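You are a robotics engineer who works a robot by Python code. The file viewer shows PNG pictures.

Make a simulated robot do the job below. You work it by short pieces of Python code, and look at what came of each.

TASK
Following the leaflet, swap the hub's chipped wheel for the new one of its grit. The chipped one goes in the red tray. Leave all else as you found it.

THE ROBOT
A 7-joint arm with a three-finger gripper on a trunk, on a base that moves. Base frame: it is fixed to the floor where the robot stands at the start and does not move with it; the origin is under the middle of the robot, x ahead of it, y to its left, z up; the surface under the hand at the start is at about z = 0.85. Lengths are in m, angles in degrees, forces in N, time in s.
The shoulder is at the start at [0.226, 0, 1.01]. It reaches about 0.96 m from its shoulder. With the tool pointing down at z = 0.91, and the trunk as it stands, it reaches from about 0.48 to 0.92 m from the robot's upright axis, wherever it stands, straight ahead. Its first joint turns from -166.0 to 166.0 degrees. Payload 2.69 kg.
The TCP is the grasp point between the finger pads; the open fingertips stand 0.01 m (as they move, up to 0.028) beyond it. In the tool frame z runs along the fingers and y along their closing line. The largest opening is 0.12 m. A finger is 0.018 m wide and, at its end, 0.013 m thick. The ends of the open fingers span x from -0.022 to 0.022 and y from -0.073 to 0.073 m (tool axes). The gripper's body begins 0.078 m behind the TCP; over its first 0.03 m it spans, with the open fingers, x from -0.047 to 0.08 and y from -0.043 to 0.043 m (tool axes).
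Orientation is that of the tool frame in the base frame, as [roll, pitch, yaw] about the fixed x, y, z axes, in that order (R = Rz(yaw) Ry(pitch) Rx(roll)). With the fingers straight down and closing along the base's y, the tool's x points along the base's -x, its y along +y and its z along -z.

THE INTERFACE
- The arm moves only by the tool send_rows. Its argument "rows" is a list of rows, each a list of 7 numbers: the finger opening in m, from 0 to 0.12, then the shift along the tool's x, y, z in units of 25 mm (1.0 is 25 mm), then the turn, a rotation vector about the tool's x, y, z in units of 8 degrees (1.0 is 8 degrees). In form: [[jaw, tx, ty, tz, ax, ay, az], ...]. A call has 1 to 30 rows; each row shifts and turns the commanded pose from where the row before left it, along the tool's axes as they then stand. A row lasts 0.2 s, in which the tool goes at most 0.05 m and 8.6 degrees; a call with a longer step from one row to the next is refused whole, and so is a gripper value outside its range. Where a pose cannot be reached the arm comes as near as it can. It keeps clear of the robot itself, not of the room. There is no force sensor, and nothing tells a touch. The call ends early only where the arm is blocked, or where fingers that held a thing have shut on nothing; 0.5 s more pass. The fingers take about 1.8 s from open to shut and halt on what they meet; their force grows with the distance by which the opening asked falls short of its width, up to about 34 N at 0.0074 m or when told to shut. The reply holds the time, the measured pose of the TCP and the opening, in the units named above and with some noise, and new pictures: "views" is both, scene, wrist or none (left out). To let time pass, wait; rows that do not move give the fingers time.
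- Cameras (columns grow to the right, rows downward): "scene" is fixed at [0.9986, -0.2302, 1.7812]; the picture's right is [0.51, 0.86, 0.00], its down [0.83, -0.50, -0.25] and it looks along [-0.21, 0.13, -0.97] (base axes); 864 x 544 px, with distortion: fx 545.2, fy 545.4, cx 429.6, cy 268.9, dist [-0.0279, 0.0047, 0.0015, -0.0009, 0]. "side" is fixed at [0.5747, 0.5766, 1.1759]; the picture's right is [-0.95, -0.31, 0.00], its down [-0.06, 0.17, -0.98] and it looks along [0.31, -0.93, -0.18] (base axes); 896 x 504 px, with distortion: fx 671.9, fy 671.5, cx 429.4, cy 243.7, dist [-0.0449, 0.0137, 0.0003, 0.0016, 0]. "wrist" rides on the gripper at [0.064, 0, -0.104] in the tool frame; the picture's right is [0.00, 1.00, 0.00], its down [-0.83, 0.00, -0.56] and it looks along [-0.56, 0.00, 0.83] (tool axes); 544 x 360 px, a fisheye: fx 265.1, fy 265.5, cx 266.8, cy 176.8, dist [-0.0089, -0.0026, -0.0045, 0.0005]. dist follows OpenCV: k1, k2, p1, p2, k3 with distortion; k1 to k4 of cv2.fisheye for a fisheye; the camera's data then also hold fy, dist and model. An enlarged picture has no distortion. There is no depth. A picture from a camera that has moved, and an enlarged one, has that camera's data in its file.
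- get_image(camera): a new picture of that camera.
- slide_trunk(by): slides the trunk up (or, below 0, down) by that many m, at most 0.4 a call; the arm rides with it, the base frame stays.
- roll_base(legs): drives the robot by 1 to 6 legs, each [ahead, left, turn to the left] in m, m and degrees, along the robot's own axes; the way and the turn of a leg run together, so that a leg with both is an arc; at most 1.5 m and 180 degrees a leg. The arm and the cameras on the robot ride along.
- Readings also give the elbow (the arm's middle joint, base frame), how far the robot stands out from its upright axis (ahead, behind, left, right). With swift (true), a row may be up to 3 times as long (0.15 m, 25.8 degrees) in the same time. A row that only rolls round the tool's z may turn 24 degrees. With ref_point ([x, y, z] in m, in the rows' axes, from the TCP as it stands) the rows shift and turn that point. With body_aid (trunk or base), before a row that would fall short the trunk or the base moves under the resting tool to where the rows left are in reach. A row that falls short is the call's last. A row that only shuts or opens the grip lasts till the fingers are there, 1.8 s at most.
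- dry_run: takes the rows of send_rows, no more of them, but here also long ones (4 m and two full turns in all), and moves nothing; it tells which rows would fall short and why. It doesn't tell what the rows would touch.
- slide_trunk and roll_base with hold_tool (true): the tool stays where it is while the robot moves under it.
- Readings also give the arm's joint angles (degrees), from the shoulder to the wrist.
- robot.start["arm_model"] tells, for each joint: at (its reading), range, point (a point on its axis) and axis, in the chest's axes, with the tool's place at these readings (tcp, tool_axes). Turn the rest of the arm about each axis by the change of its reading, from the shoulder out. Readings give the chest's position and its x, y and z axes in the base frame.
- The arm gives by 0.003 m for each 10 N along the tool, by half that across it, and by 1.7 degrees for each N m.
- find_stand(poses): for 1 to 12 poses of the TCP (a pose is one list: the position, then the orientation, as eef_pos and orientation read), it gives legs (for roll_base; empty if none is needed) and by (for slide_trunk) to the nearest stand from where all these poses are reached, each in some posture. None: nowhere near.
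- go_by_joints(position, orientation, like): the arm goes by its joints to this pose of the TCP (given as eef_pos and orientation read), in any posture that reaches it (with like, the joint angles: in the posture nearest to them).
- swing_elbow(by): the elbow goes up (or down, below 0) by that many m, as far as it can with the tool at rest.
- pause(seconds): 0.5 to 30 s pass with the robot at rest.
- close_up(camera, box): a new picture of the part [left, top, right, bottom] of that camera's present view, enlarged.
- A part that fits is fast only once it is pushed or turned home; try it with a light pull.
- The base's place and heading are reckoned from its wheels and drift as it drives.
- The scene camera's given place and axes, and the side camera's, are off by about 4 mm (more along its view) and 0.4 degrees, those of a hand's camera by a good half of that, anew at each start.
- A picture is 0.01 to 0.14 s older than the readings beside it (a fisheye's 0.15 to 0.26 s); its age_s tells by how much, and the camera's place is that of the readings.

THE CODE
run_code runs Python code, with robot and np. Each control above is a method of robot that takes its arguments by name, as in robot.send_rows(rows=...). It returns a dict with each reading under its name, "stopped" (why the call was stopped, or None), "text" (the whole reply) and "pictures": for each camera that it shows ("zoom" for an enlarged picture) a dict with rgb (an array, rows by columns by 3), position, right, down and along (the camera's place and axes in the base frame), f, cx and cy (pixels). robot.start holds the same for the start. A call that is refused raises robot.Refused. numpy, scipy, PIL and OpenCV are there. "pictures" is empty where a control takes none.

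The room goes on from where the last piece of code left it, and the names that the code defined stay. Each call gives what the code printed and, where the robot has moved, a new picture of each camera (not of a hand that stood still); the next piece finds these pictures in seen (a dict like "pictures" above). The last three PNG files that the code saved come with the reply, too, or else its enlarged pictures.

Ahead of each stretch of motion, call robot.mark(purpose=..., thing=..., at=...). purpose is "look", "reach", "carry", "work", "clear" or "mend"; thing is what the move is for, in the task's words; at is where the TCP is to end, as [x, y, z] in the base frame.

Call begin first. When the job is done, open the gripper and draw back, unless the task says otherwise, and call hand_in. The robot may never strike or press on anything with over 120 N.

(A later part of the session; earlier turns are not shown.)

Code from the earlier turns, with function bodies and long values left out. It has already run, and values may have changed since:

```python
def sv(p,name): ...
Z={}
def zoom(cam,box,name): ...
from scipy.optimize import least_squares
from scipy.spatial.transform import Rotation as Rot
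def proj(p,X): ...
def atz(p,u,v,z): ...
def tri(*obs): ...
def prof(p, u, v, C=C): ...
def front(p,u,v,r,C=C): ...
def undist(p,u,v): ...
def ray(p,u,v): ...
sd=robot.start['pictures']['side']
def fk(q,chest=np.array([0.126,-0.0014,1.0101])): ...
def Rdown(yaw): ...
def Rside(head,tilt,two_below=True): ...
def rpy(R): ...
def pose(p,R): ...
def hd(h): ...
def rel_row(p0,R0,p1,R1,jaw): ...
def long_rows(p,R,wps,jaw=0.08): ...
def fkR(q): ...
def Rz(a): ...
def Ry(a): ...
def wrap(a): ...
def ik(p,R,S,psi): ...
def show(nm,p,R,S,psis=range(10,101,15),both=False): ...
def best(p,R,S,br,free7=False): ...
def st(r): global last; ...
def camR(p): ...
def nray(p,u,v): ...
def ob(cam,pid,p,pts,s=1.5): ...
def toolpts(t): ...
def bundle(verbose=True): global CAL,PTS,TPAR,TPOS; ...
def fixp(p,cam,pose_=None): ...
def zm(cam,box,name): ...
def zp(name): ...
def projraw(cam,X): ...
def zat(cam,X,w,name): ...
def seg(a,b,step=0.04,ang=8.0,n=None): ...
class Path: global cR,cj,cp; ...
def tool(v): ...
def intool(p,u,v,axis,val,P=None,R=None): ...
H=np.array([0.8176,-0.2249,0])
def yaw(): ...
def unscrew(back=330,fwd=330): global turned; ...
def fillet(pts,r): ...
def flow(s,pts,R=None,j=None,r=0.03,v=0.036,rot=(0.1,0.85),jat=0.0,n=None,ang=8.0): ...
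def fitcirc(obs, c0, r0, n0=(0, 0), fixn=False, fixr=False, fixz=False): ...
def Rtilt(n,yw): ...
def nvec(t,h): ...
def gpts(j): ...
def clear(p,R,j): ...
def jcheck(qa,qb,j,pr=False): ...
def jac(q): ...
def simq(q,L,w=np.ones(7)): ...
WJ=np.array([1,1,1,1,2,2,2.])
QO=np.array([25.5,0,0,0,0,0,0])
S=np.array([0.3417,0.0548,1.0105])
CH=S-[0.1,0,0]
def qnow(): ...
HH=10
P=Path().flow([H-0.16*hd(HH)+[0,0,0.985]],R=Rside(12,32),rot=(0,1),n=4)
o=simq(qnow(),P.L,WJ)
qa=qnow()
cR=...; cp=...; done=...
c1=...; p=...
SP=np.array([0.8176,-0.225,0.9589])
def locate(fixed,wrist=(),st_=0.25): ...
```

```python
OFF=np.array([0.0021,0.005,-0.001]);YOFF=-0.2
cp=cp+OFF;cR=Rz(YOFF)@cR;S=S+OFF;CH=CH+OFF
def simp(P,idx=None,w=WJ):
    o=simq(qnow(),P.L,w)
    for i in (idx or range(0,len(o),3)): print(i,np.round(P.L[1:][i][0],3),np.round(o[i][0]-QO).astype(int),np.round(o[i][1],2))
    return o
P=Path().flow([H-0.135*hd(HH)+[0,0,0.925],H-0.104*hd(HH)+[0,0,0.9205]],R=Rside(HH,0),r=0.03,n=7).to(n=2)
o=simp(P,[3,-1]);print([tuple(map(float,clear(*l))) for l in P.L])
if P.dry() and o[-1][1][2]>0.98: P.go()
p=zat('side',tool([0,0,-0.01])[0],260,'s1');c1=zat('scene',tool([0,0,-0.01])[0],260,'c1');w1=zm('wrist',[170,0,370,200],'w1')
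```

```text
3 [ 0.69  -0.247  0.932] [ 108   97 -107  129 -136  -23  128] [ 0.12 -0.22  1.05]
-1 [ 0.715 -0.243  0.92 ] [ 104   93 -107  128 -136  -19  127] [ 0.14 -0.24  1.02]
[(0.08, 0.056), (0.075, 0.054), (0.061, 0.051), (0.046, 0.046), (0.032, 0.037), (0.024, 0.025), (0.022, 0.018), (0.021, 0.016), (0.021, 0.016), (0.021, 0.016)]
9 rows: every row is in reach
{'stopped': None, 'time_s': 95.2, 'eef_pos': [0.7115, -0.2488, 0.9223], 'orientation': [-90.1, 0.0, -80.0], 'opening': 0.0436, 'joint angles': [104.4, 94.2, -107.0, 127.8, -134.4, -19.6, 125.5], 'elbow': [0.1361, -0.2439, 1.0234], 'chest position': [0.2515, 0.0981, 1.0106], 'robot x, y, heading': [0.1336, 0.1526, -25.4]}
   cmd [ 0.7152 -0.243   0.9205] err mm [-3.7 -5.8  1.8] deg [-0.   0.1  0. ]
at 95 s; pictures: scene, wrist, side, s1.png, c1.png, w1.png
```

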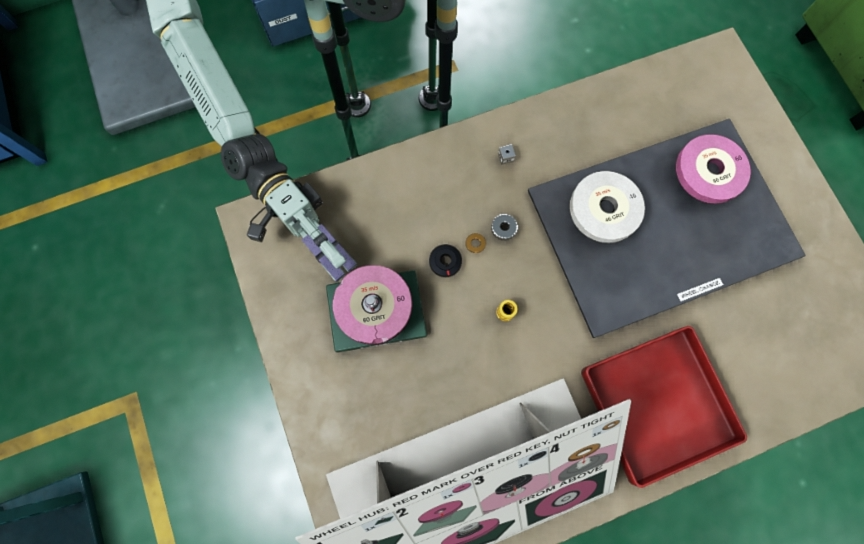

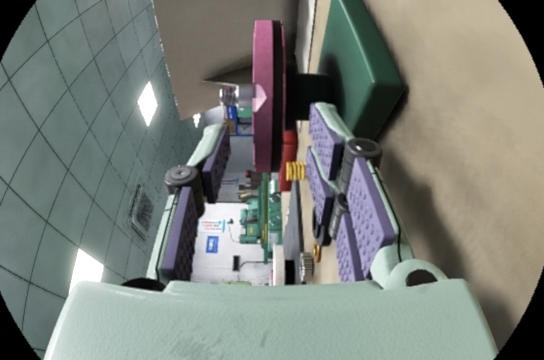

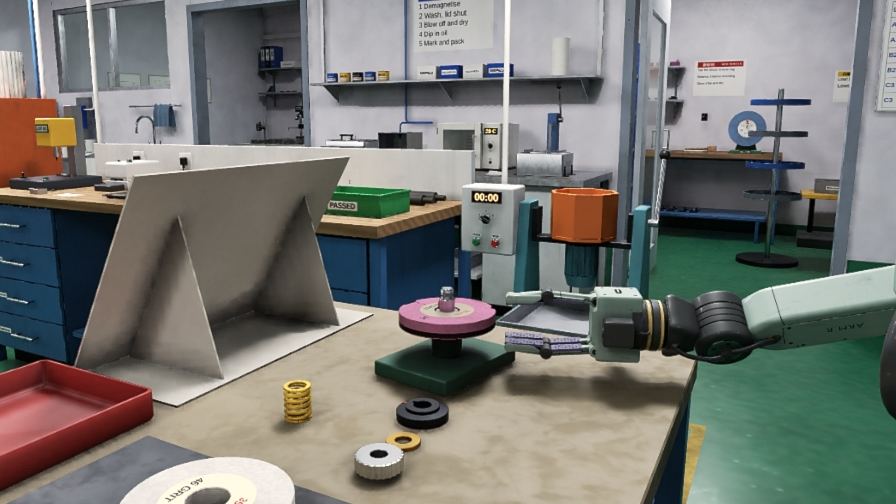

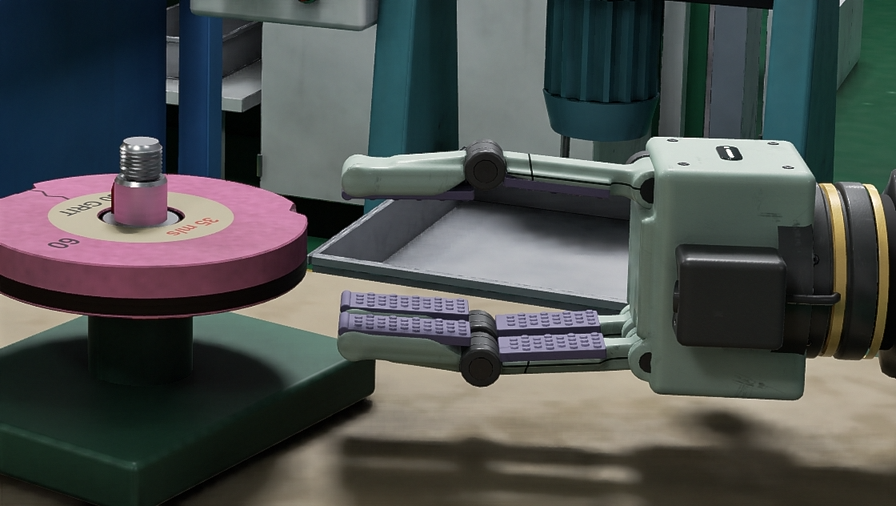

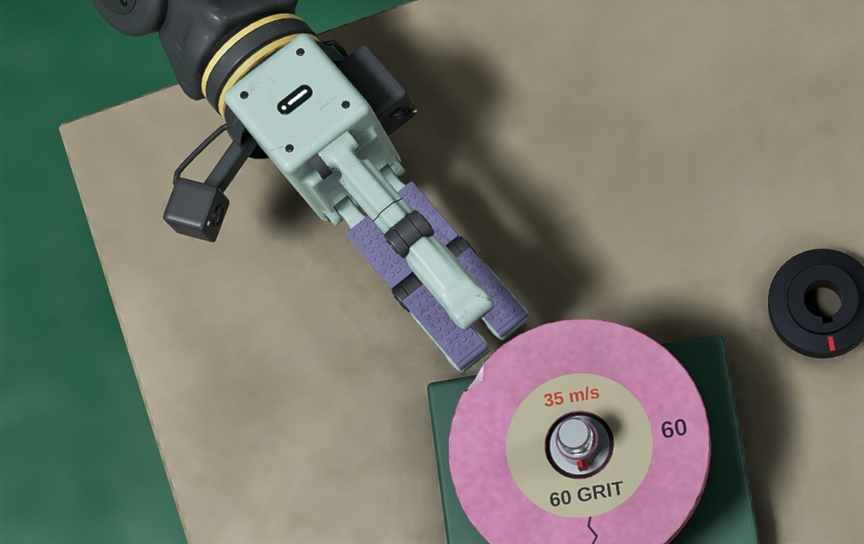

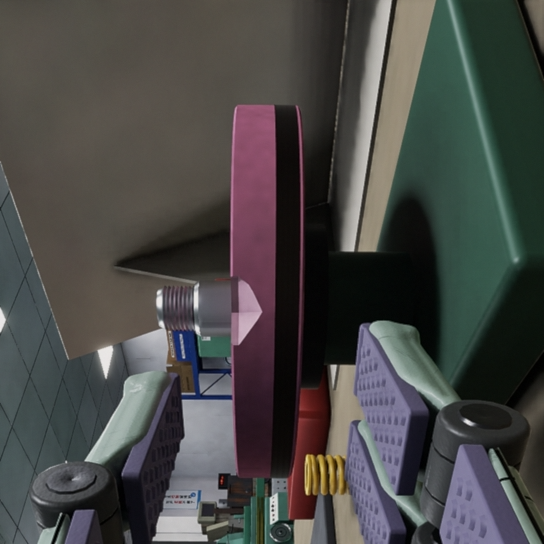

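```python
x=locate([(c1,{'T_m2':(244,94.5),'T_m1':(300,51.5),'T_m4':(289,148),'T_m3':(346,104.5)}),(p,{'T_m3':(683,164),'T_m1':(787,166.5),'T_m4':(671,140),'T_m2':(772,143)})],[('w1',[(SP,(157,307.5))])])
print('wheel faces',proj(w1,[H-0.0625*hd(25)+[0,0,z] for z in(0.9302,0.9102)]))
tr=fixp(Z['tray'],'scene');wsd=fixp(Z['whiteside'],'side')
print('rim',tri((tr,199,154),(wsd,212,10)),tri((tr,506,35),(fixp(sd,'side'),45,361)))
TC=np.array([atz(tr,u,v,0.884) for u,v in [(203,154),(507,35),(671,367),(358,499)]]);print(TC,TC.mean(0),np.linalg.norm(TC-np.roll(TC,1,0),axis=1))
print('floor corners',[atz(tr,u,v,0.852) for u,v in [(482,47),(637,360),(340,482)]])
print('leaflet',PTS['lt1'],PTS['leafb'],atz(tr,280,517,0.85))
nwp=fixp(Z['new'],'scene');print('new',atz(nwp,434,266,0.900))
N=np.r_[atz(nwp,434,266,0.900)[:2],0];T=np.r_[TC.mean(0)[:2],0]
def plan():
    P=Path().to(H-0.066*hd(HH)+[0,0,0.92],n=2).to(dp=[0,0,0.065],n=2)
    P.flow([[0.80,0.10,1.0],T-0.06*hd(-10)+[0,0,0.99],T-0.045*hd(-10)+[0,0,0.915]],R=Rside(-10,22),r=[0.15,0.06],n=18)
    P.flow([T-0.07*hd(-10)+[0,0,0.91]],R=Rside(-10,42),n=3,rot=(0,1))
    P.flow([T-0.14*hd(-10)+[0,0,0.99],N-0.16*hd(15)+[0,-0.05,0.99],N-0.11*hd(15)+[0,0,0.905]],R=Rside(15,10),n=15,r=0.06)
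    return P
P=plan();o=simp(P);P.dry()
```

```text
dpos mm [-1.8117  1.8825 -0.6461] drot [-0.074  0.286  0.444] res [ 0.3  0.6  0.2  0.5  0.7  0.4 -0.1  0.1 -0.1 -0.3  0.4  0.1  0.7  0.2
  0.3 -0.   0.7  0.  -0.3  1.1  0.4]
wheel faces [[230.2951 326.8302]
 [304.6483 326.9959]]
rim (array([1.079 , 0.0224, 0.8843]), [0.0006653974060808873, 0.0006653974060810746]) (array([1.0913, 0.1581, 0.966 ]), [0.014846175895774728, 0.014846175895775178])
[[ 1.0796  0.024   0.884 ]
 [ 1.1131  0.2107  0.884 ]
 [ 1.3026  0.1767  0.884 ]
 [ 1.2702 -0.0085  0.884 ]] [1.1914 0.1007 0.884 ] [0.1934 0.1897 0.1925 0.188 ]
floor corners [array([1.1154, 0.2094, 0.852 ]), array([1.3009, 0.1771, 0.852 ]), array([ 1.2678, -0.004 ,  0.852 ])]
leaflet [ 1.116  -0.0177  1.1103] [ 1.0759 -0.0124  0.8504] [ 1.2662 -0.0425  0.85  ]
new [0.9065 0.4146 0.9   ]
0 [ 0.734 -0.24   0.92 ] [ 102   92 -106  127 -134  -17  125] [ 0.15 -0.25  1.01]
3 [ 0.753 -0.236  0.985] [ 100   97  -97  128 -129  -13  129] [ 0.17 -0.25  1.05]
6 [ 0.76  -0.182  0.987] [  99   85  -91  137 -130    6  126] [ 0.17 -0.25  0.98]
9 [ 0.782 -0.031  0.994] [  75   61  -79  154 -151   57  138] [ 0.32 -0.26  0.84]
12 [0.88  0.092 0.997] [  33   65  -73  140 -168   86  149] [ 0.55 -0.2   0.87]
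15 [1.043 0.108 0.993] [  15   71  -67  108 -166   77  148] [ 0.63 -0.14  0.91]
18 [1.138 0.11  0.951] [   4   74  -66   83 -166   69  147] [ 0.67 -0.08  0.92]
21 [1.147 0.109 0.915] [   3   72  -68   81 -169   67  148] [ 0.66 -0.08  0.91]
24 [1.122 0.113 0.91 ] [  -1   76  -61   75 -149   81  137] [ 0.68 -0.06  0.94]
27 [1.081 0.121 0.957] [   4   76  -60   88 -149   85  139] [ 0.67 -0.09  0.94]
30 [0.952 0.192 0.99 ] [   8   72  -63  118 -153   96  148] [ 0.65 -0.11  0.92]
33 [0.819 0.279 0.99 ] [   1   73  -70  138 -163  109  160] [ 0.67 -0.07  0.91]
36 [0.782 0.363 0.936] [  -6   74  -88  137 -180  105  171] [ 0.68 -0.02  0.91]
39 [0.8   0.386 0.905] [  -7   74  -94  132 -186   99  174] [ 0.68 -0.02  0.91]
40 rows: would fall short: row 7, 8, 9, 10, 11, 27, 28, 29, 30 (row 7: joint 4 at its end (1 is at the shoulder); short by 0.024 m and 1.0 degrees; another posture of the arm reaches the last pose; with body_aid the robot looks for a place from which the rows are in reach)
at 95 s; pictures: scene, wrist, side
```

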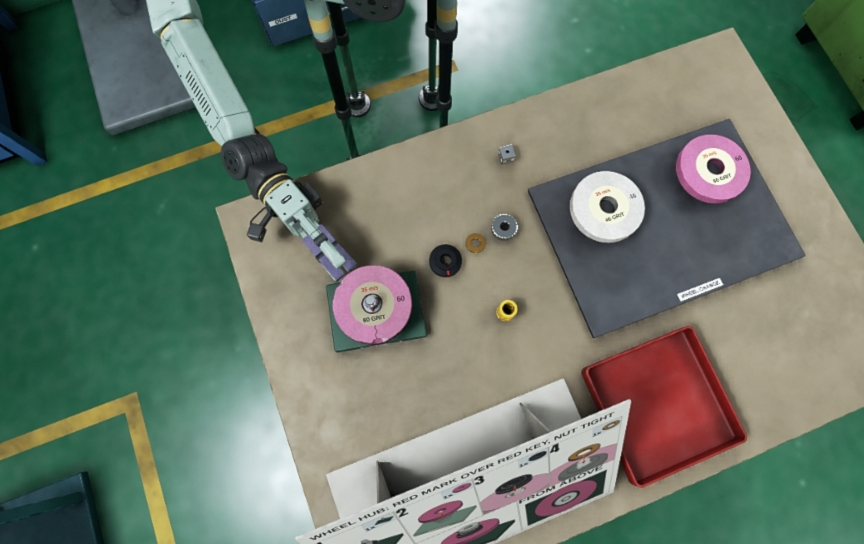

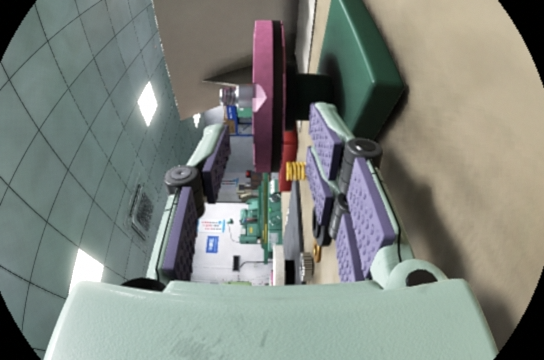

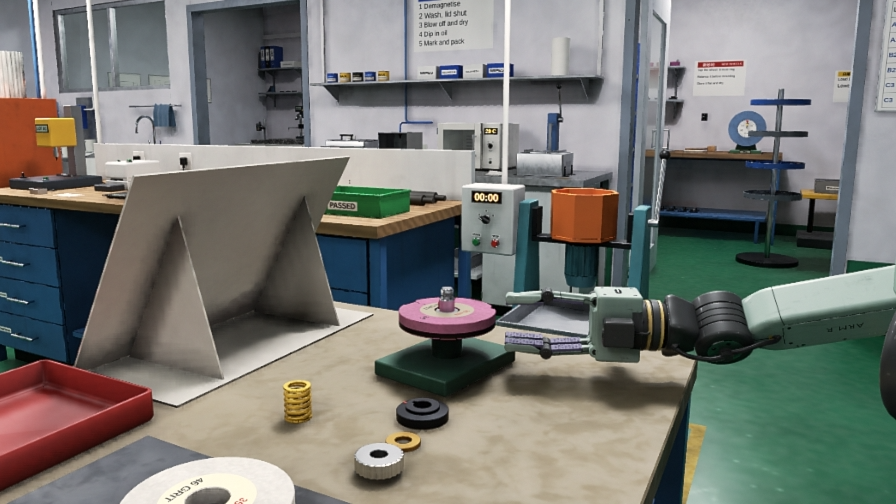

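```python
def plan():
    P=Path().to(H-0.066*hd(HH)+[0,0,0.92],n=2).to(dp=[0,0,0.062],n=2)
    P.flow([[0.87,-0.08,0.985],[0.89,0.11,0.975],T-0.07*hd(-10)+[0,0,0.965],T-0.045*hd(-10)+[0,0,0.915]],R=Rside(-10,22),r=[0.08,0.08,0.05],n=20,rot=(0.5,0.9))
    P.flow([T-0.07*hd(-10)+[0,0,0.91]],R=Rside(-10,38),n=3,rot=(0,1))
    P.flow([T-0.14*hd(-10)+[0,0,0.97],[0.92,0.22,0.97],N-0.14*hd(20)+[0,-0.02,0.96],N-0.11*hd(20)+[0,0,0.905]],R=Rside(20,10),n=15,r=0.06)
    P.to(N-0.066*hd(20)+[0,0,0.90],n=1)
    P.flow([N-0.066*hd(20)+[0,0,0.98],[0.88,0.1,0.985],[0.87,-0.08,0.985],H-0.066*hd(HH)+[0,0,0.985]],R=Rside(HH,0),n=18,r=0.06).to(dp=[0,0,-0.065],n=2)
    return P
P=plan()
for psi in (48,58,68):
    q=ik(cp,cR,S,psi)[1][0];o=simq(q,P.L,WJ);print('psi',psi,np.round(q-QO),ik(cp,cR,S,psi)[1][1])
    for i in list(range(3,len(o),4))+[-1]: print('  ',i,np.round(P.L[1:][i][0],3),np.round(o[i][0]-QO).astype(int),np.round(o[i][1],2))
```

```text
psi 48 [  92.  119. -125.  128. -100.  -45.  102.] [ 0.22   -0.2424  1.165 ]
   3 [ 0.753 -0.236  0.982] [  91  124 -116  128  -93  -41  106] [ 0.24 -0.23  1.2 ]
   7 [ 0.797 -0.177  0.983] [  84  123 -112  132  -74  -37   88] [ 0.27 -0.24  1.19]
   11 [ 0.876 -0.019  0.982] [  51  134 -119  138  -33  -56   65] [ 0.44 -0.2   1.24]
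   15 [0.971 0.111 0.972] [  15  136 -127  125    1  -59   56] [ 0.56 -0.09  1.25]
   19 [1.117 0.112 0.953] [ -10  132 -147   92   30  -38   46] [ 0.63 -0.    1.23]
   23 [1.147 0.109 0.915] [ -20  128 -158   81   46  -33   38] [0.65 0.04 1.2 ]
   27 [1.118 0.114 0.914] [ -22  133 -162   79   93  -23   -2] [0.63 0.05 1.23]
   31 [1.003 0.161 0.97 ] [  -8  150 -144  110   49  -29   38] [0.55 0.02 1.31]
   35 [0.855 0.277 0.966] [  -7  152 -124  135   34  -56   55] [0.53 0.03 1.32]
   39 [0.796 0.369 0.919] [ -29  140 -136  136   23  -79   60] [0.59 0.1  1.27]
   43 [0.845 0.392 0.906] [ -31  135 -139  127   20  -74   58] [0.61 0.11 1.25]
   47 [0.857 0.289 0.982] [  -9  149 -130  137   15  -66   62] [0.55 0.03 1.31]
   51 [0.877 0.058 0.985] [  37  146 -124  140  -25  -56   72] [ 0.47 -0.12  1.3 ]
   55 [ 0.818 -0.149  0.985] [  76  131 -117  133  -68  -43   89] [ 0.32 -0.22  1.23]
   59 [ 0.755 -0.233  0.985] [  88  129 -119  128  -90  -45  105] [ 0.26 -0.22  1.22]
   -1 [ 0.753 -0.236  0.92 ] [  84  120 -127  126  -92  -46   97] [ 0.26 -0.25  1.17]
psi 58 [  97.  111. -118.  128. -107.  -36.  105.] [ 0.1864 -0.2453  1.1234]
   3 [ 0.753 -0.236  0.982] [  95  115 -108  128 -100  -30  108] [ 0.2  -0.24  1.15]
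   7 [ 0.797 -0.177  0.983] [  89  110 -104  132  -73  -24   80] [ 0.24 -0.27  1.12]
   11 [ 0.876 -0.019  0.982] [  54  129 -115  138  -32  -53   60] [ 0.43 -0.22  1.22]
   15 [0.971 0.111 0.972] [  18  133 -123  125    2  -60   52] [ 0.56 -0.11  1.24]
   19 [1.117 0.112 0.953] [  -7  130 -142   92   30  -39   42] [ 0.63 -0.01  1.22]
   23 [1.147 0.109 0.915] [ -16  126 -152   81   46  -35   34] [0.65 0.03 1.2 ]
   27 [1.118 0.114 0.914] [ -18  132 -154   79   88  -27   -2] [0.63 0.04 1.23]
   31 [1.003 0.161 0.97 ] [  -4  148 -137  110   50  -31   34] [0.55 0.   1.3 ]
   35 [0.855 0.277 0.966] [  -3  149 -120  135   35  -58   51] [0.54 0.01 1.31]
   39 [0.796 0.369 0.919] [ -26  138 -133  136   22  -80   58] [0.6  0.09 1.26]
   43 [0.845 0.392 0.906] [ -28  133 -136  127   20  -75   56] [0.62 0.1  1.24]
   47 [0.857 0.289 0.982] [  -6  147 -126  137   15  -66   59] [0.55 0.01 1.3 ]
   51 [0.877 0.058 0.985] [  41  142 -120  140  -24  -55   67] [ 0.47 -0.14  1.28]
   55 [ 0.818 -0.149  0.985] [  81  122 -110  133  -68  -33   83] [ 0.29 -0.25  1.19]
   59 [ 0.755 -0.233  0.985] [  94  119 -111  128  -96  -34  106] [ 0.22 -0.24  1.17]
   -1 [ 0.753 -0.236  0.92 ] [  91  111 -118  126  -99  -35   99] [ 0.22 -0.26  1.12]
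psi 68 [ 101.  103. -112.  128. -117.  -28.  111.] [ 0.1596 -0.2441  1.077 ]
   3 [ 0.753 -0.236  0.982] [  98  105 -102  128 -111  -21  114] [ 0.18 -0.25  1.09]
   7 [ 0.797 -0.177  0.983] [  92   73  -87  132 -113   13  102] [ 0.21 -0.26  0.91]
   11 [ 0.876 -0.019  0.982] [  60   41  -73  138 -151   48  112] [ 0.4  -0.18  0.75]
   15 [0.971 0.111 0.972] [  17   39  -55  125 -178   65  121] [ 0.54 -0.08  0.74]
   19 [1.117 0.112 0.953] [  -3   55  -43   92 -180   67  126] [ 0.64 -0.03  0.82]
   23 [1.147 0.109 0.915] [  -8   57  -42   81 -182   68  129] [ 0.65 -0.01  0.84]
   27 [1.118 0.114 0.914] [ -12   61  -36   79 -172   85  123] [0.67 0.   0.86]
   31 [1.003 0.161 0.97 ] [  -6   53  -39  110 -171   94  122] [ 0.64 -0.02  0.81]
   35 [0.855 0.277 0.966] [  -8   44  -53  135 -182   99  128] [0.6  0.01 0.76]
   39 [0.796 0.369 0.919] [  -4   38  -76  136 -198   85  136] [0.57 0.01 0.73]
   43 [0.845 0.392 0.906] [  -8   40  -72  127 -196   79  138] [0.58 0.02 0.74]
   47 [0.857 0.289 0.982] [   3   45  -65  137 -183   82  131] [ 0.59 -0.04  0.76]
   51 [0.877 0.058 0.985] [  48   45  -71  140 -154   57  119] [ 0.45 -0.19  0.77]
   55 [ 0.818 -0.149  0.985] [  86   67  -83  133 -116   23  102] [ 0.25 -0.26  0.87]
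   59 [ 0.755 -0.233  0.985] [  97  108 -104  128 -105  -23  110] [ 0.19 -0.25  1.12]
   -1 [ 0.753 -0.236  0.92 ] [  95  101 -111  126 -109  -25  104] [ 0.19 -0.26  1.07]
at 95 s; pictures: none, as the robot has not moved
```

```python
d=np.array([-0.0018,0.0018,-0.0003]);OFF=OFF+d;cp=cp+d;cR=Rz(0.4)@cR;YOFF+=0.4
r=st(robot.swing_elbow(by=0.115));print([l for l in r['text'].split('\n') if 'reach' in l or 'stop' in l])
P=plan();P.dry();o=simp(P,list(range(3,26,2)))
```

```text
{'stopped': None, 'time_s': 96.4, 'eef_pos': [0.7116, -0.247, 0.9228], 'orientation': [-90.1, 0.0, -80.0], 'opening': 0.0436, 'joint angles': [97.0, 111.4, -117.8, 127.8, -106.7, -35.8, 104.9], 'elbow': [0.1836, -0.2493, 1.1268], 'chest position': [0.2516, 0.0981, 1.011], 'robot x, y, heading': [0.1336, 0.1526, -25.4]}
[]
63 rows: every row is in reach
3 [ 0.753 -0.236  0.982] [  95  115 -109  127 -100  -31  108] [ 0.21 -0.24  1.15]
5 [ 0.764 -0.222  0.982] [  94  113 -107  129  -96  -28  104] [ 0.21 -0.25  1.14]
7 [ 0.797 -0.177  0.983] [  89  110 -104  132  -75  -24   82] [ 0.23 -0.27  1.12]
9 [ 0.847 -0.106  0.984] [  72  122 -111  135  -51  -39   68] [ 0.34 -0.25  1.19]
11 [ 0.876 -0.019  0.982] [  54  129 -115  138  -33  -53   60] [ 0.43 -0.22  1.22]
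13 [0.893 0.071 0.977] [  36  131 -118  139  -18  -64   55] [ 0.51 -0.17  1.23]
15 [0.971 0.111 0.972] [  18  133 -123  125    1  -59   52] [ 0.56 -0.11  1.24]
17 [1.057 0.112 0.968] [   6  132 -131  107   15  -48   48] [ 0.6  -0.06  1.23]
19 [1.117 0.112 0.953] [  -7  130 -142   92   30  -39   42] [ 0.63 -0.01  1.22]
21 [1.141 0.109 0.926] [ -17  128 -153   82   47  -34   35] [0.64 0.03 1.21]
23 [1.147 0.109 0.915] [ -17  126 -153   81   46  -34   35] [0.65 0.03 1.2 ]
25 [1.128 0.112 0.911] [ -21  131 -160   80   73  -25   16] [0.64 0.05 1.22]
at 96 s; pictures: scene, wrist, side
```

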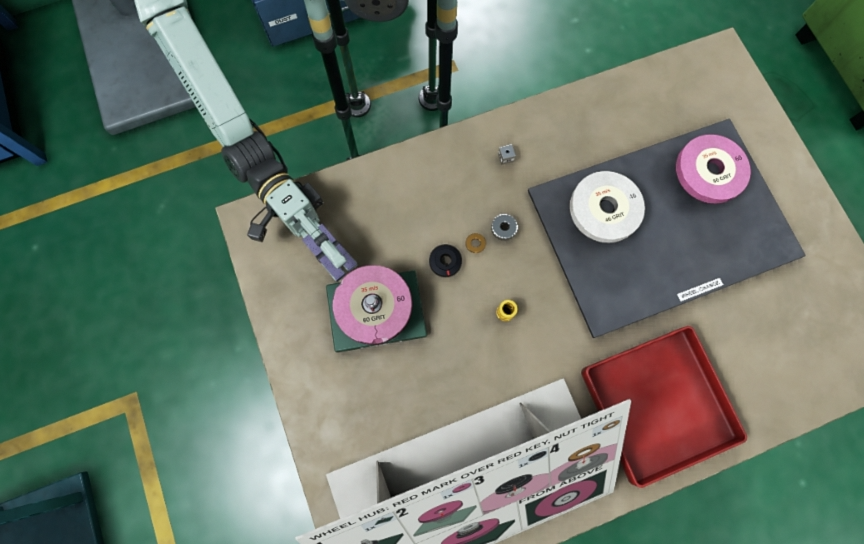

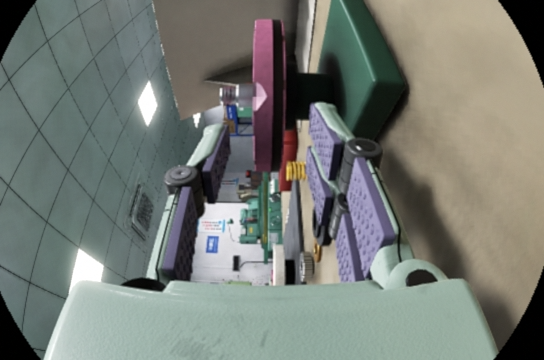

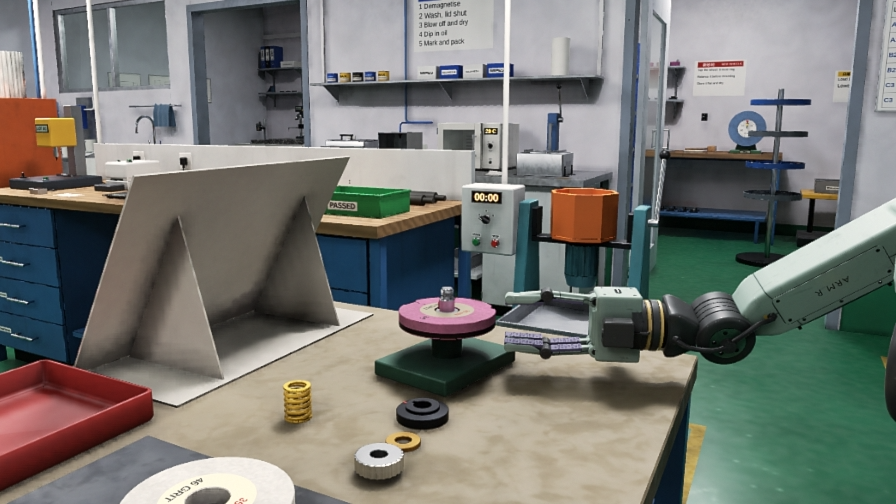

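```python
G=H-0.0655*hd(HH)+[0,0,0.9203]
Path().flow([G],R=Rside(HH,0),j=0.034,n=4,rot=(0,0.5)).to(n=1).to(j=0.0,n=1).to(n=1).go()
p=zat('side',tool([0,0,0.0])[0],260,'s1');c1=zat('scene',tool([0,0,0.0])[0],260,'c1');w1=zm('wrist',[170,0,370,200],'w_old_seat')
```

```text
{'stopped': None, 'time_s': 98.7, 'eef_pos': [0.7532, -0.2436, 0.9223], 'orientation': [-89.8, -0.1, -80.0], 'opening': 0.0199, 'joint angles': [93.1, 104.8, -113.6, 125.2, -104.5, -28.5, 101.9], 'elbow': [0.2001, -0.2678, 1.0887], 'chest position': [0.2514, 0.0982, 1.0114], 'robot x, y, heading': [0.1336, 0.1526, -25.4]}
   cmd [ 0.7531 -0.2363  0.9203] err mm [ 0.1 -7.3  2. ] deg [-0.1 -0.2  0. ]
at 99 s; pictures: scene, wrist, side, s1.png, c1.png, w_old_seat.png
```

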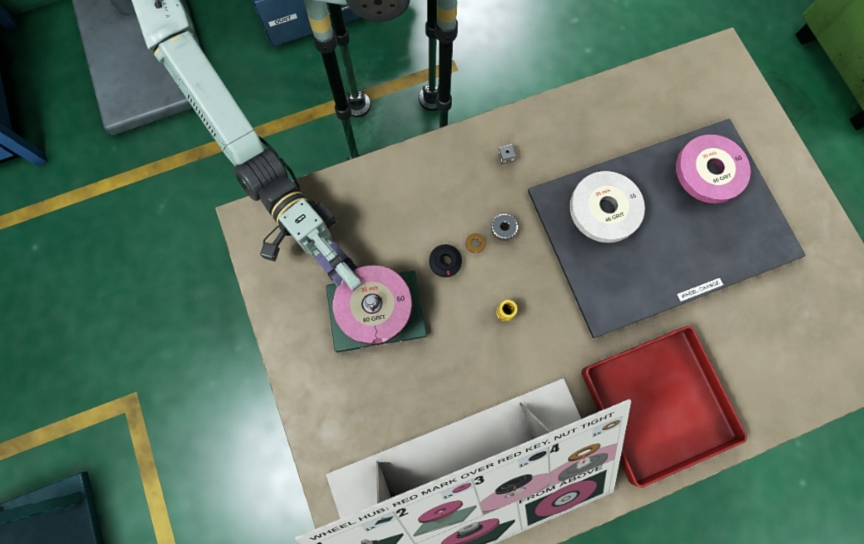

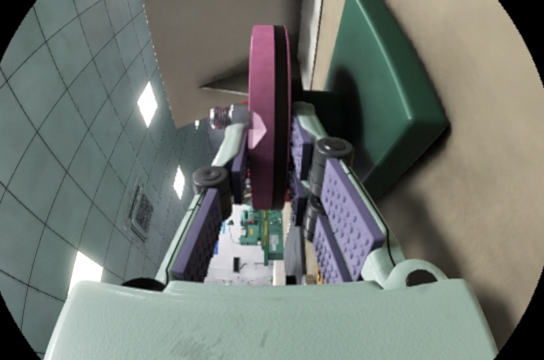

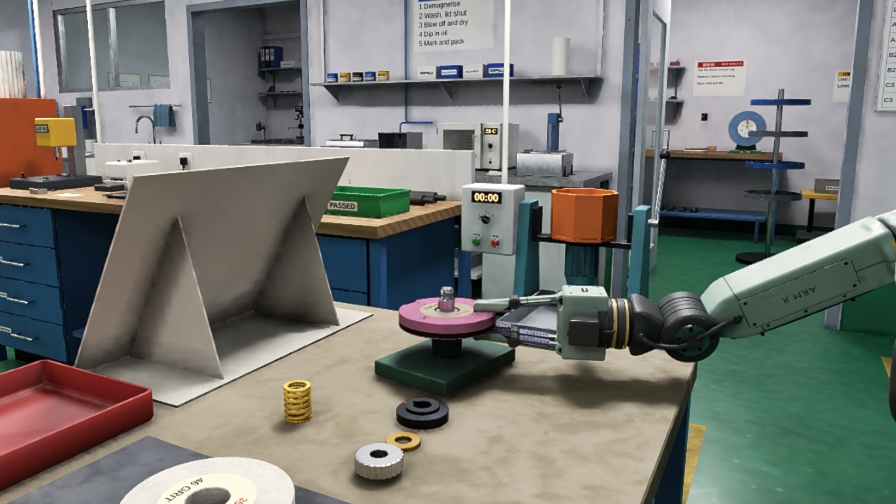

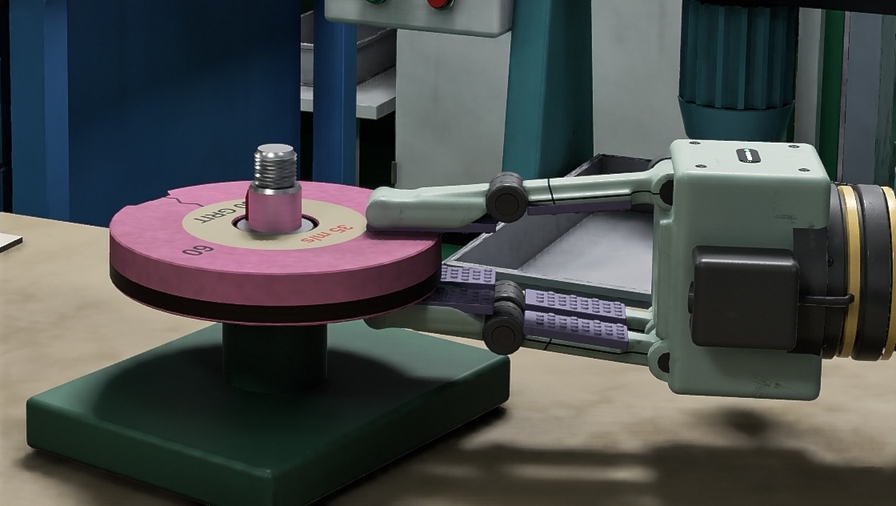

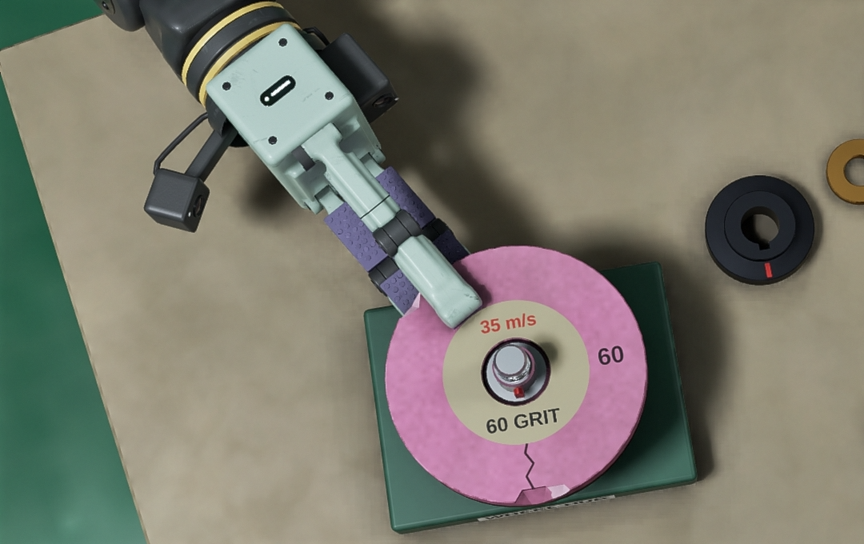

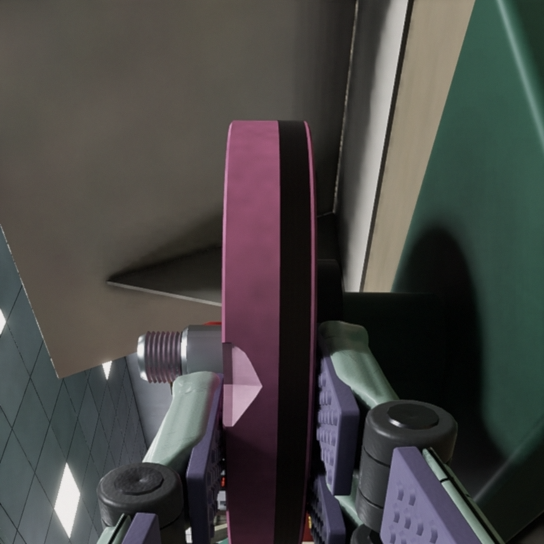

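```python
robot.mark(purpose='carry',thing='chipped wheel',at=[1.146,0.109,0.915])
r=Path().to(dp=[0,0,0.008],n=3).go()
assert r['eef_pos'][2]>0.927
r=Path().to(dp=[0,0,0.016],n=4).go()
assert r['eef_pos'][2]>0.942
Path().flow([cp+[0,0,0.038]],n=4).to(n=1).go()
p=zat('side',tool([0,0.01,0.0])[0],260,'s1');c1=zat('scene',tool([0,0,0.0])[0],260,'c1');w1=zm('wrist',[170,0,370,200],'w_old_up')
```

```text
{'stopped': None, 'time_s': 99.6, 'eef_pos': [0.7538, -0.2434, 0.9279], 'orientation': [-90.8, 0.1, -80.1], 'opening': 0.0199, 'joint angles': [93.4, 106.5, -112.8, 125.6, -104.1, -27.9, 103.2], 'elbow': [0.2009, -0.2643, 1.0984], 'chest position': [0.2517, 0.098, 1.0113], 'robot x, y, heading': [0.1335, 0.1526, -25.4]}
   cmd [ 0.7531 -0.2363  0.9283] err mm [ 0.7 -7.1 -0.4] deg [-0.   0.8 -0.1]
{'stopped': None, 'time_s': 100.8, 'eef_pos': [0.7535, -0.2452, 0.9445], 'orientation': [-90.5, 0.0, -80.1], 'opening': 0.0199, 'joint angles': [94.0, 108.0, -110.9, 126.2, -103.0, -27.7, 104.4], 'elbow': [0.2005, -0.2645, 1.1119], 'chest position': [0.2518, 0.098, 1.0113], 'robot x, y, heading': [0.1336, 0.1526, -25.4]}
   cmd [ 0.7531 -0.2363  0.9443] err mm [ 0.4 -8.9  0.2] deg [-0.1  0.5 -0.1]
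{'stopped': None, 'time_s': 102.1, 'eef_pos': [0.7533, -0.242, 0.9829], 'orientation': [-90.1, 0.1, -80.0], 'opening': 0.0199, 'joint angles': [96.4, 109.8, -105.0, 127.1, -104.2, -25.0, 110.2], 'elbow': [0.1911, -0.2553, 1.1237], 'chest position': [0.2518, 0.0979, 1.0113], 'robot x, y, heading': [0.1335, 0.1526, -25.4]}
   cmd [ 0.7531 -0.2363  0.9823] err mm [ 0.2 -5.7  0.6] deg [0.1 0.1 0. ]
at 102 s; pictures: scene, wrist, side, s1.png, c1.png, w_old_up.png
```

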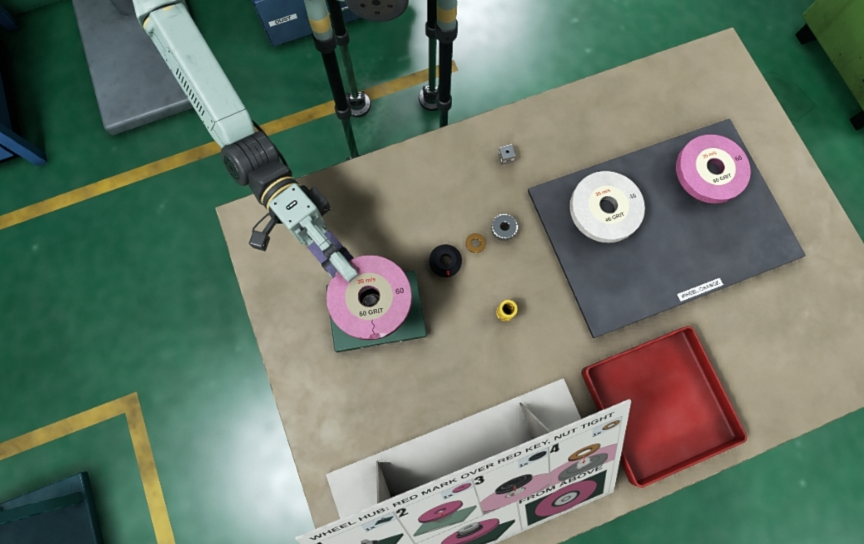

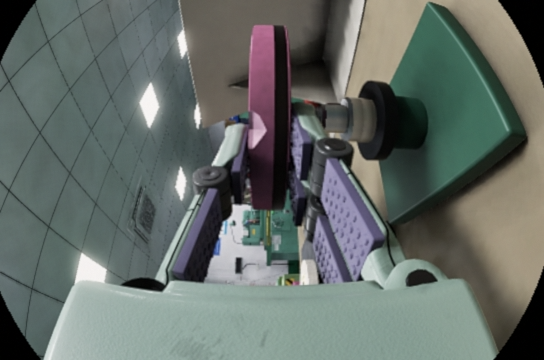

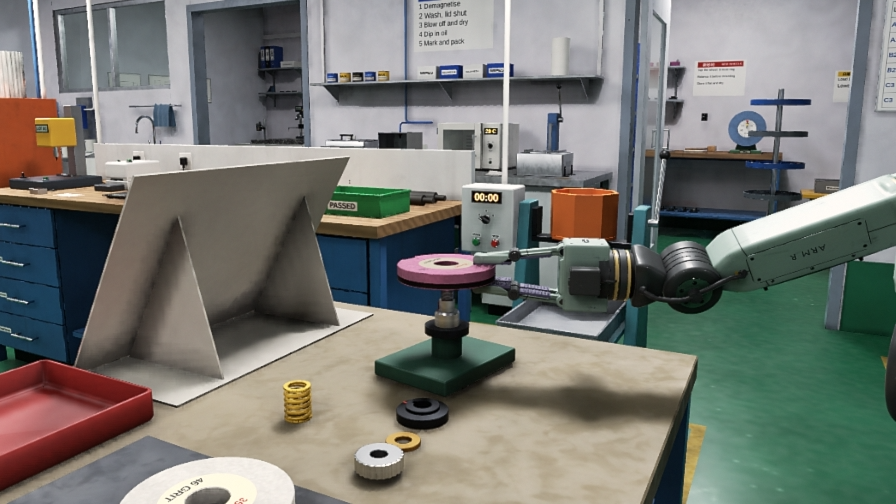

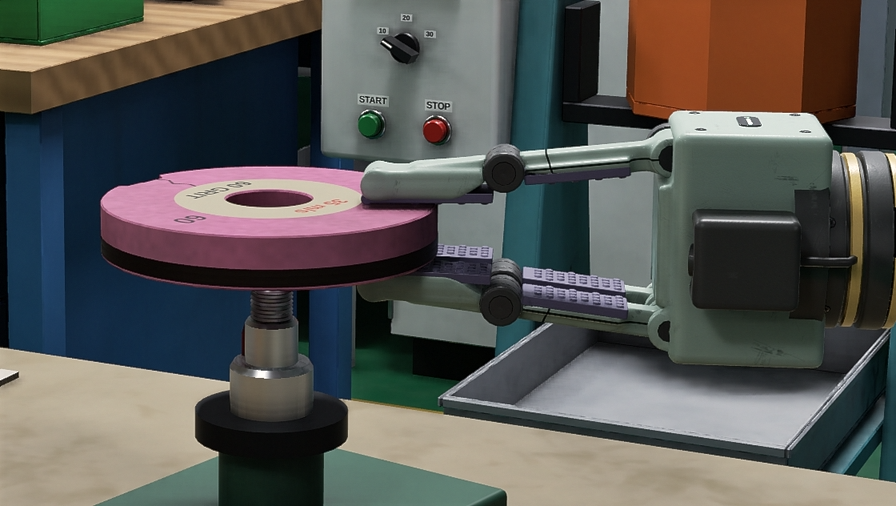

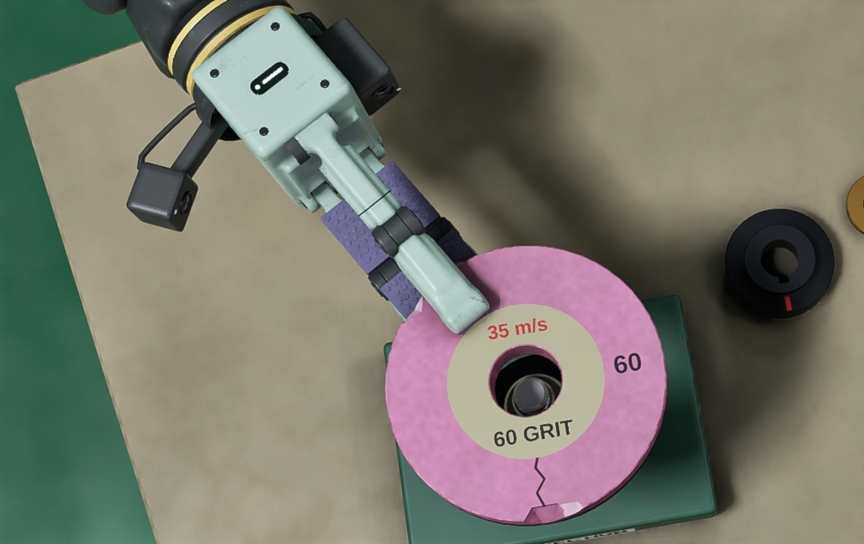

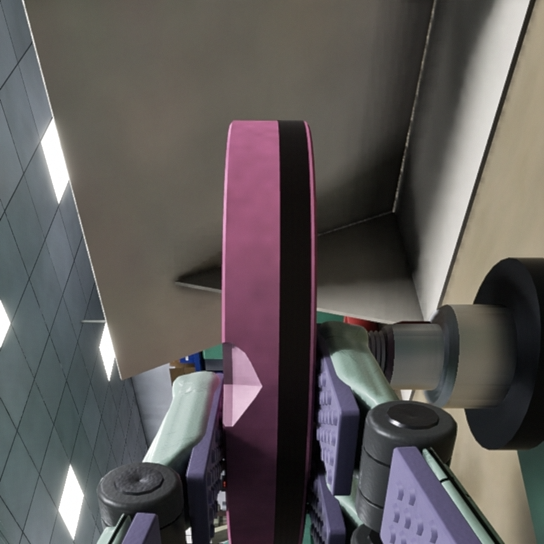

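```python
TH=-10.2
def wheelpts(P,R):
    a=np.linspace(0,6.283,36);return np.vstack([P+np.stack([0.0625*np.cos(a),y+0*a,0.0655+0.0625*np.sin(a)],1)@R.T for y in(-.01,.01)])
def leafclear(X):
    u=(X[:,:2]-PTS['leafb'][:2])@hd(TH)[:2];v=(X[:,:2]-PTS['leafb'][:2])@hd(TH+90)[:2]
    return round(float(np.hypot(np.maximum(-u,0),np.maximum(v,0)).min()),3)
RT=Rside(TH,22)
far=T+hd(TH)*0.074+hd(TH+90)*0.008+[0,0,0.852]
GT=far-RT@np.array([0,0.01,0.128]);print(GT)
for mids in ([[0.80,-0.14,1.0],[0.88,-0.03,0.99]],[[0.815,-0.15,1.0],[0.885,-0.04,0.985]]):
  for hh in (10,0,-8):
    P=Path().flow(mids,R=Rside(hh,0),r=0.06,rot=(0,0.8),n=9);print(hh);o=simp(P,[2,3,4,6,8]);print([tuple(map(float,clear(*l)))[1] for l in P.L],[leafclear(wheelpts(*l[:2])) for l in P.L][-1])
```

```text
[1.1525 0.1158 0.9092]
10
2 [ 0.785 -0.171  0.994] [  92  106 -100  134  -70  -18   76] [ 0.21 -0.26  1.1 ]
3 [ 0.805 -0.137  0.997] [  85  115 -104  137  -58  -29   70] [ 0.26 -0.26  1.16]
4 [ 0.826 -0.104  0.996] [  77  121 -107  138  -49  -37   66] [ 0.31 -0.25  1.19]
6 [ 0.866 -0.049  0.992] [  62  127 -112  137  -37  -47   61] [ 0.39 -0.23  1.22]
8 [ 0.88 -0.03  0.99] [  57  128 -113  137  -33  -50   60] [ 0.42 -0.22  1.22]
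[0.027, 0.023, 0.015, 0.033, 0.044, 0.049, 0.051, 0.053, 0.057, 0.059] 0.066
0
2 [ 0.785 -0.171  0.994] [  90  114 -103  137  -59  -28   69] [ 0.23 -0.25  1.15]
3 [ 0.805 -0.137  0.997] [  82  123 -107  140  -47  -39   64] [ 0.28 -0.24  1.2 ]
4 [ 0.826 -0.104  0.996] [  73  128 -109  141  -37  -48   61] [ 0.33 -0.23  1.22]
6 [ 0.866 -0.049  0.992] [  55  133 -114  141  -21  -60   56] [ 0.42 -0.21  1.24]
8 [ 0.88 -0.03  0.99] [  49  133 -116  140  -17  -62   55] [ 0.45 -0.2   1.24]
[0.027, 0.023, 0.016, 0.031, 0.047, 0.058, 0.059, 0.065, 0.071, 0.074] 0.063
-8
2 [ 0.785 -0.171  0.994] [  88  120 -106  139  -52  -35   67] [ 0.25 -0.24  1.18]
3 [ 0.805 -0.137  0.997] [  79  128 -109  142  -39  -46   62] [ 0.3  -0.23  1.22]
4 [ 0.826 -0.104  0.996] [  69  132 -111  144  -28  -56   58] [ 0.36 -0.22  1.24]
6 [ 0.866 -0.049  0.992] [  48  135 -116  142   -9  -69   53] [ 0.45 -0.19  1.25]
8 [ 0.88 -0.03  0.99] [  43  135 -117  141   -5  -71   52] [ 0.47 -0.18  1.25]
[0.027, 0.023, 0.016, 0.03, 0.048, 0.059, 0.069, 0.078, 0.086, 0.088] 0.062
10
2 [ 0.794 -0.178  0.993] [ 91 104 -99 132 -71 -17  77] [ 0.22 -0.27  1.09]
3 [ 0.816 -0.147  0.996] [  84  114 -104  134  -60  -28   71] [ 0.27 -0.26  1.15]
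4 [ 0.837 -0.115  0.995] [  76  120 -107  135  -51  -35   67] [ 0.31 -0.26  1.18]
6 [ 0.873 -0.059  0.988] [  62  126 -112  135  -38  -46   62] [ 0.39 -0.24  1.21]
8 [ 0.885 -0.04   0.985] [  57  127 -114  135  -35  -49   60] [ 0.42 -0.23  1.21]
[0.027, 0.022, 0.014, 0.029, 0.032, 0.036, 0.046, 0.045, 0.047, 0.049] 0.059
0
2 [ 0.794 -0.178  0.993] [  89  112 -103  135  -59  -27   69] [ 0.23 -0.26  1.14]
3 [ 0.816 -0.147  0.996] [  81  121 -107  137  -47  -37   64] [ 0.29 -0.25  1.19]
4 [ 0.837 -0.115  0.995] [  72  126 -110  139  -38  -46   61] [ 0.34 -0.24  1.21]
6 [ 0.873 -0.059  0.988] [  55  131 -115  139  -22  -58   56] [ 0.42 -0.21  1.23]
8 [ 0.885 -0.04   0.985] [  50  131 -116  138  -18  -61   54] [ 0.45 -0.2   1.23]
[0.027, 0.022, 0.014, 0.027, 0.037, 0.044, 0.05, 0.054, 0.06, 0.062] 0.056
-8
2 [ 0.794 -0.178  0.993] [  87  119 -106  137  -53  -34   67] [ 0.25 -0.25  1.17]
3 [ 0.816 -0.147  0.996] [  78  126 -109  140  -40  -45   62] [ 0.31 -0.24  1.21]
4 [ 0.837 -0.115  0.995] [  68  131 -112  141  -29  -54   59] [ 0.36 -0.22  1.24]
6 [ 0.873 -0.059  0.988] [  49  134 -117  141  -10  -68   53] [ 0.45 -0.19  1.25]
8 [ 0.885 -0.04   0.985] [  43  134 -118  139   -7  -70   52] [ 0.47 -0.18  1.25]
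[0.027, 0.022, 0.014, 0.025, 0.041, 0.05, 0.058, 0.066, 0.073, 0.076] 0.055
at 102 s; pictures: none, as the robot has not moved
```

```python
def reorient(P,i0,keys):
    # keys: list of (fraction of rows, heading, tilt)
    n=len(P.L)-1-i0;k=np.array(keys,float)
    for i in range(1,n+1):
        p_,_,j_=P.L[i0+i];P.L[i0+i]=(p_,Rside(np.interp(i/n,k[:,0],k[:,1]),np.interp(i/n,k[:,0],k[:,2])),j_)
    return P
P=Path().flow([cp+[0.003,0.025,0.018],[0.815,-0.14,1.005],[0.885,-0.04,0.99],[0.92,0.125,0.975],GT+[-0.02,0.003,0.06],GT+[0,0,0.015]],r=[0.02,0.06,0.06,0.08,0.04],n=24)
reorient(P,0,[(0,10,0),(0.35,-8,0),(0.55,TH,3),(0.9,TH,22),(1,TH,22)])
P.to(n=1)
o=simp(P,list(range(1,25,2)));print([tuple(map(float,clear(*l)))[1] for l in P.L][:10],min(leafclear(np.vstack([wheelpts(*l[:2]),l[0]+gpts(0.02)@l[1].T])) for l in P.L),[round(float(wheelpts(*l[:2])[:,2].min()),3) for l in P.L[-10:]])
T2=Path();T2.L=list(P.L);T2.to([0.92,0.22,0.97],R=Rside(5,15),n=1).to(N-0.11*hd(20)+[0,0,0.905],R=Rside(20,5),n=2)
if T2.dry():
    P.go()
    c1=zm('scene',[540,270,770,500],'c1');p=zm('side',[0,230,330,470],'s1');w1=zm('wrist',[150,0,450,300],'w1')
```

```text
1 [ 0.754 -0.226  0.99 ] [101  94 -95 132 -88  -7  88] [ 0.16 -0.25  1.03]
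3 [ 0.771 -0.194  1.001] [  94  116 -103  138  -55  -30   68] [ 0.21 -0.24  1.16]
5 [ 0.811 -0.144  1.003] [  78  130 -109  142  -34  -49   61] [ 0.31 -0.22  1.23]
7 [ 0.856 -0.081  0.996] [  56  135 -114  142  -14  -64   55] [ 0.42 -0.2   1.25]
9 [ 0.889 -0.012  0.988] [  38  135 -117  139    0  -73   51] [ 0.49 -0.16  1.25]
11 [0.908 0.063 0.981] [  22  134 -119  136   13  -80   48] [ 0.55 -0.12  1.25]
13 [0.959 0.117 0.974] [  10  130 -120  125   21  -78   43] [ 0.59 -0.08  1.23]
15 [1.034 0.122 0.972] [   6  127 -122  110   25  -66   36] [ 0.61 -0.07  1.21]
17 [1.095 0.12  0.97 ] [   1  124 -124   96   32  -55   29] [ 0.63 -0.05  1.2 ]
19 [1.135 0.118 0.954] [  -3  121 -127   85   39  -48   21] [ 0.65 -0.04  1.18]
21 [1.149 0.116 0.932] [  -5  119 -129   80   45  -44   17] [ 0.66 -0.03  1.16]
23 [1.153 0.116 0.924] [  -5  118 -129   79   44  -44   17] [ 0.66 -0.03  1.16]
[0.027, 0.027, 0.028, 0.03, 0.029, 0.035, 0.053, 0.058, 0.066, 0.078] 0.053 [0.941, 0.935, 0.93, 0.92, 0.904, 0.887, 0.875, 0.869, 0.867, 0.867]
28 rows: would fall short: row 8, 9, 10, 11, 12, 13, 14, 15, 16, 17, 18, 19, 20, 21, 22, 23, 24, 25, 26, 27, 28 (row 8: joint 5 at its end (1 is at the shoulder); short by 0.005 m and 0.0 degrees; another posture of the arm reaches the last pose; with body_aid the robot looks for a place from which the rows are in reach)
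at 102 s; pictures: scene, wrist, side
```

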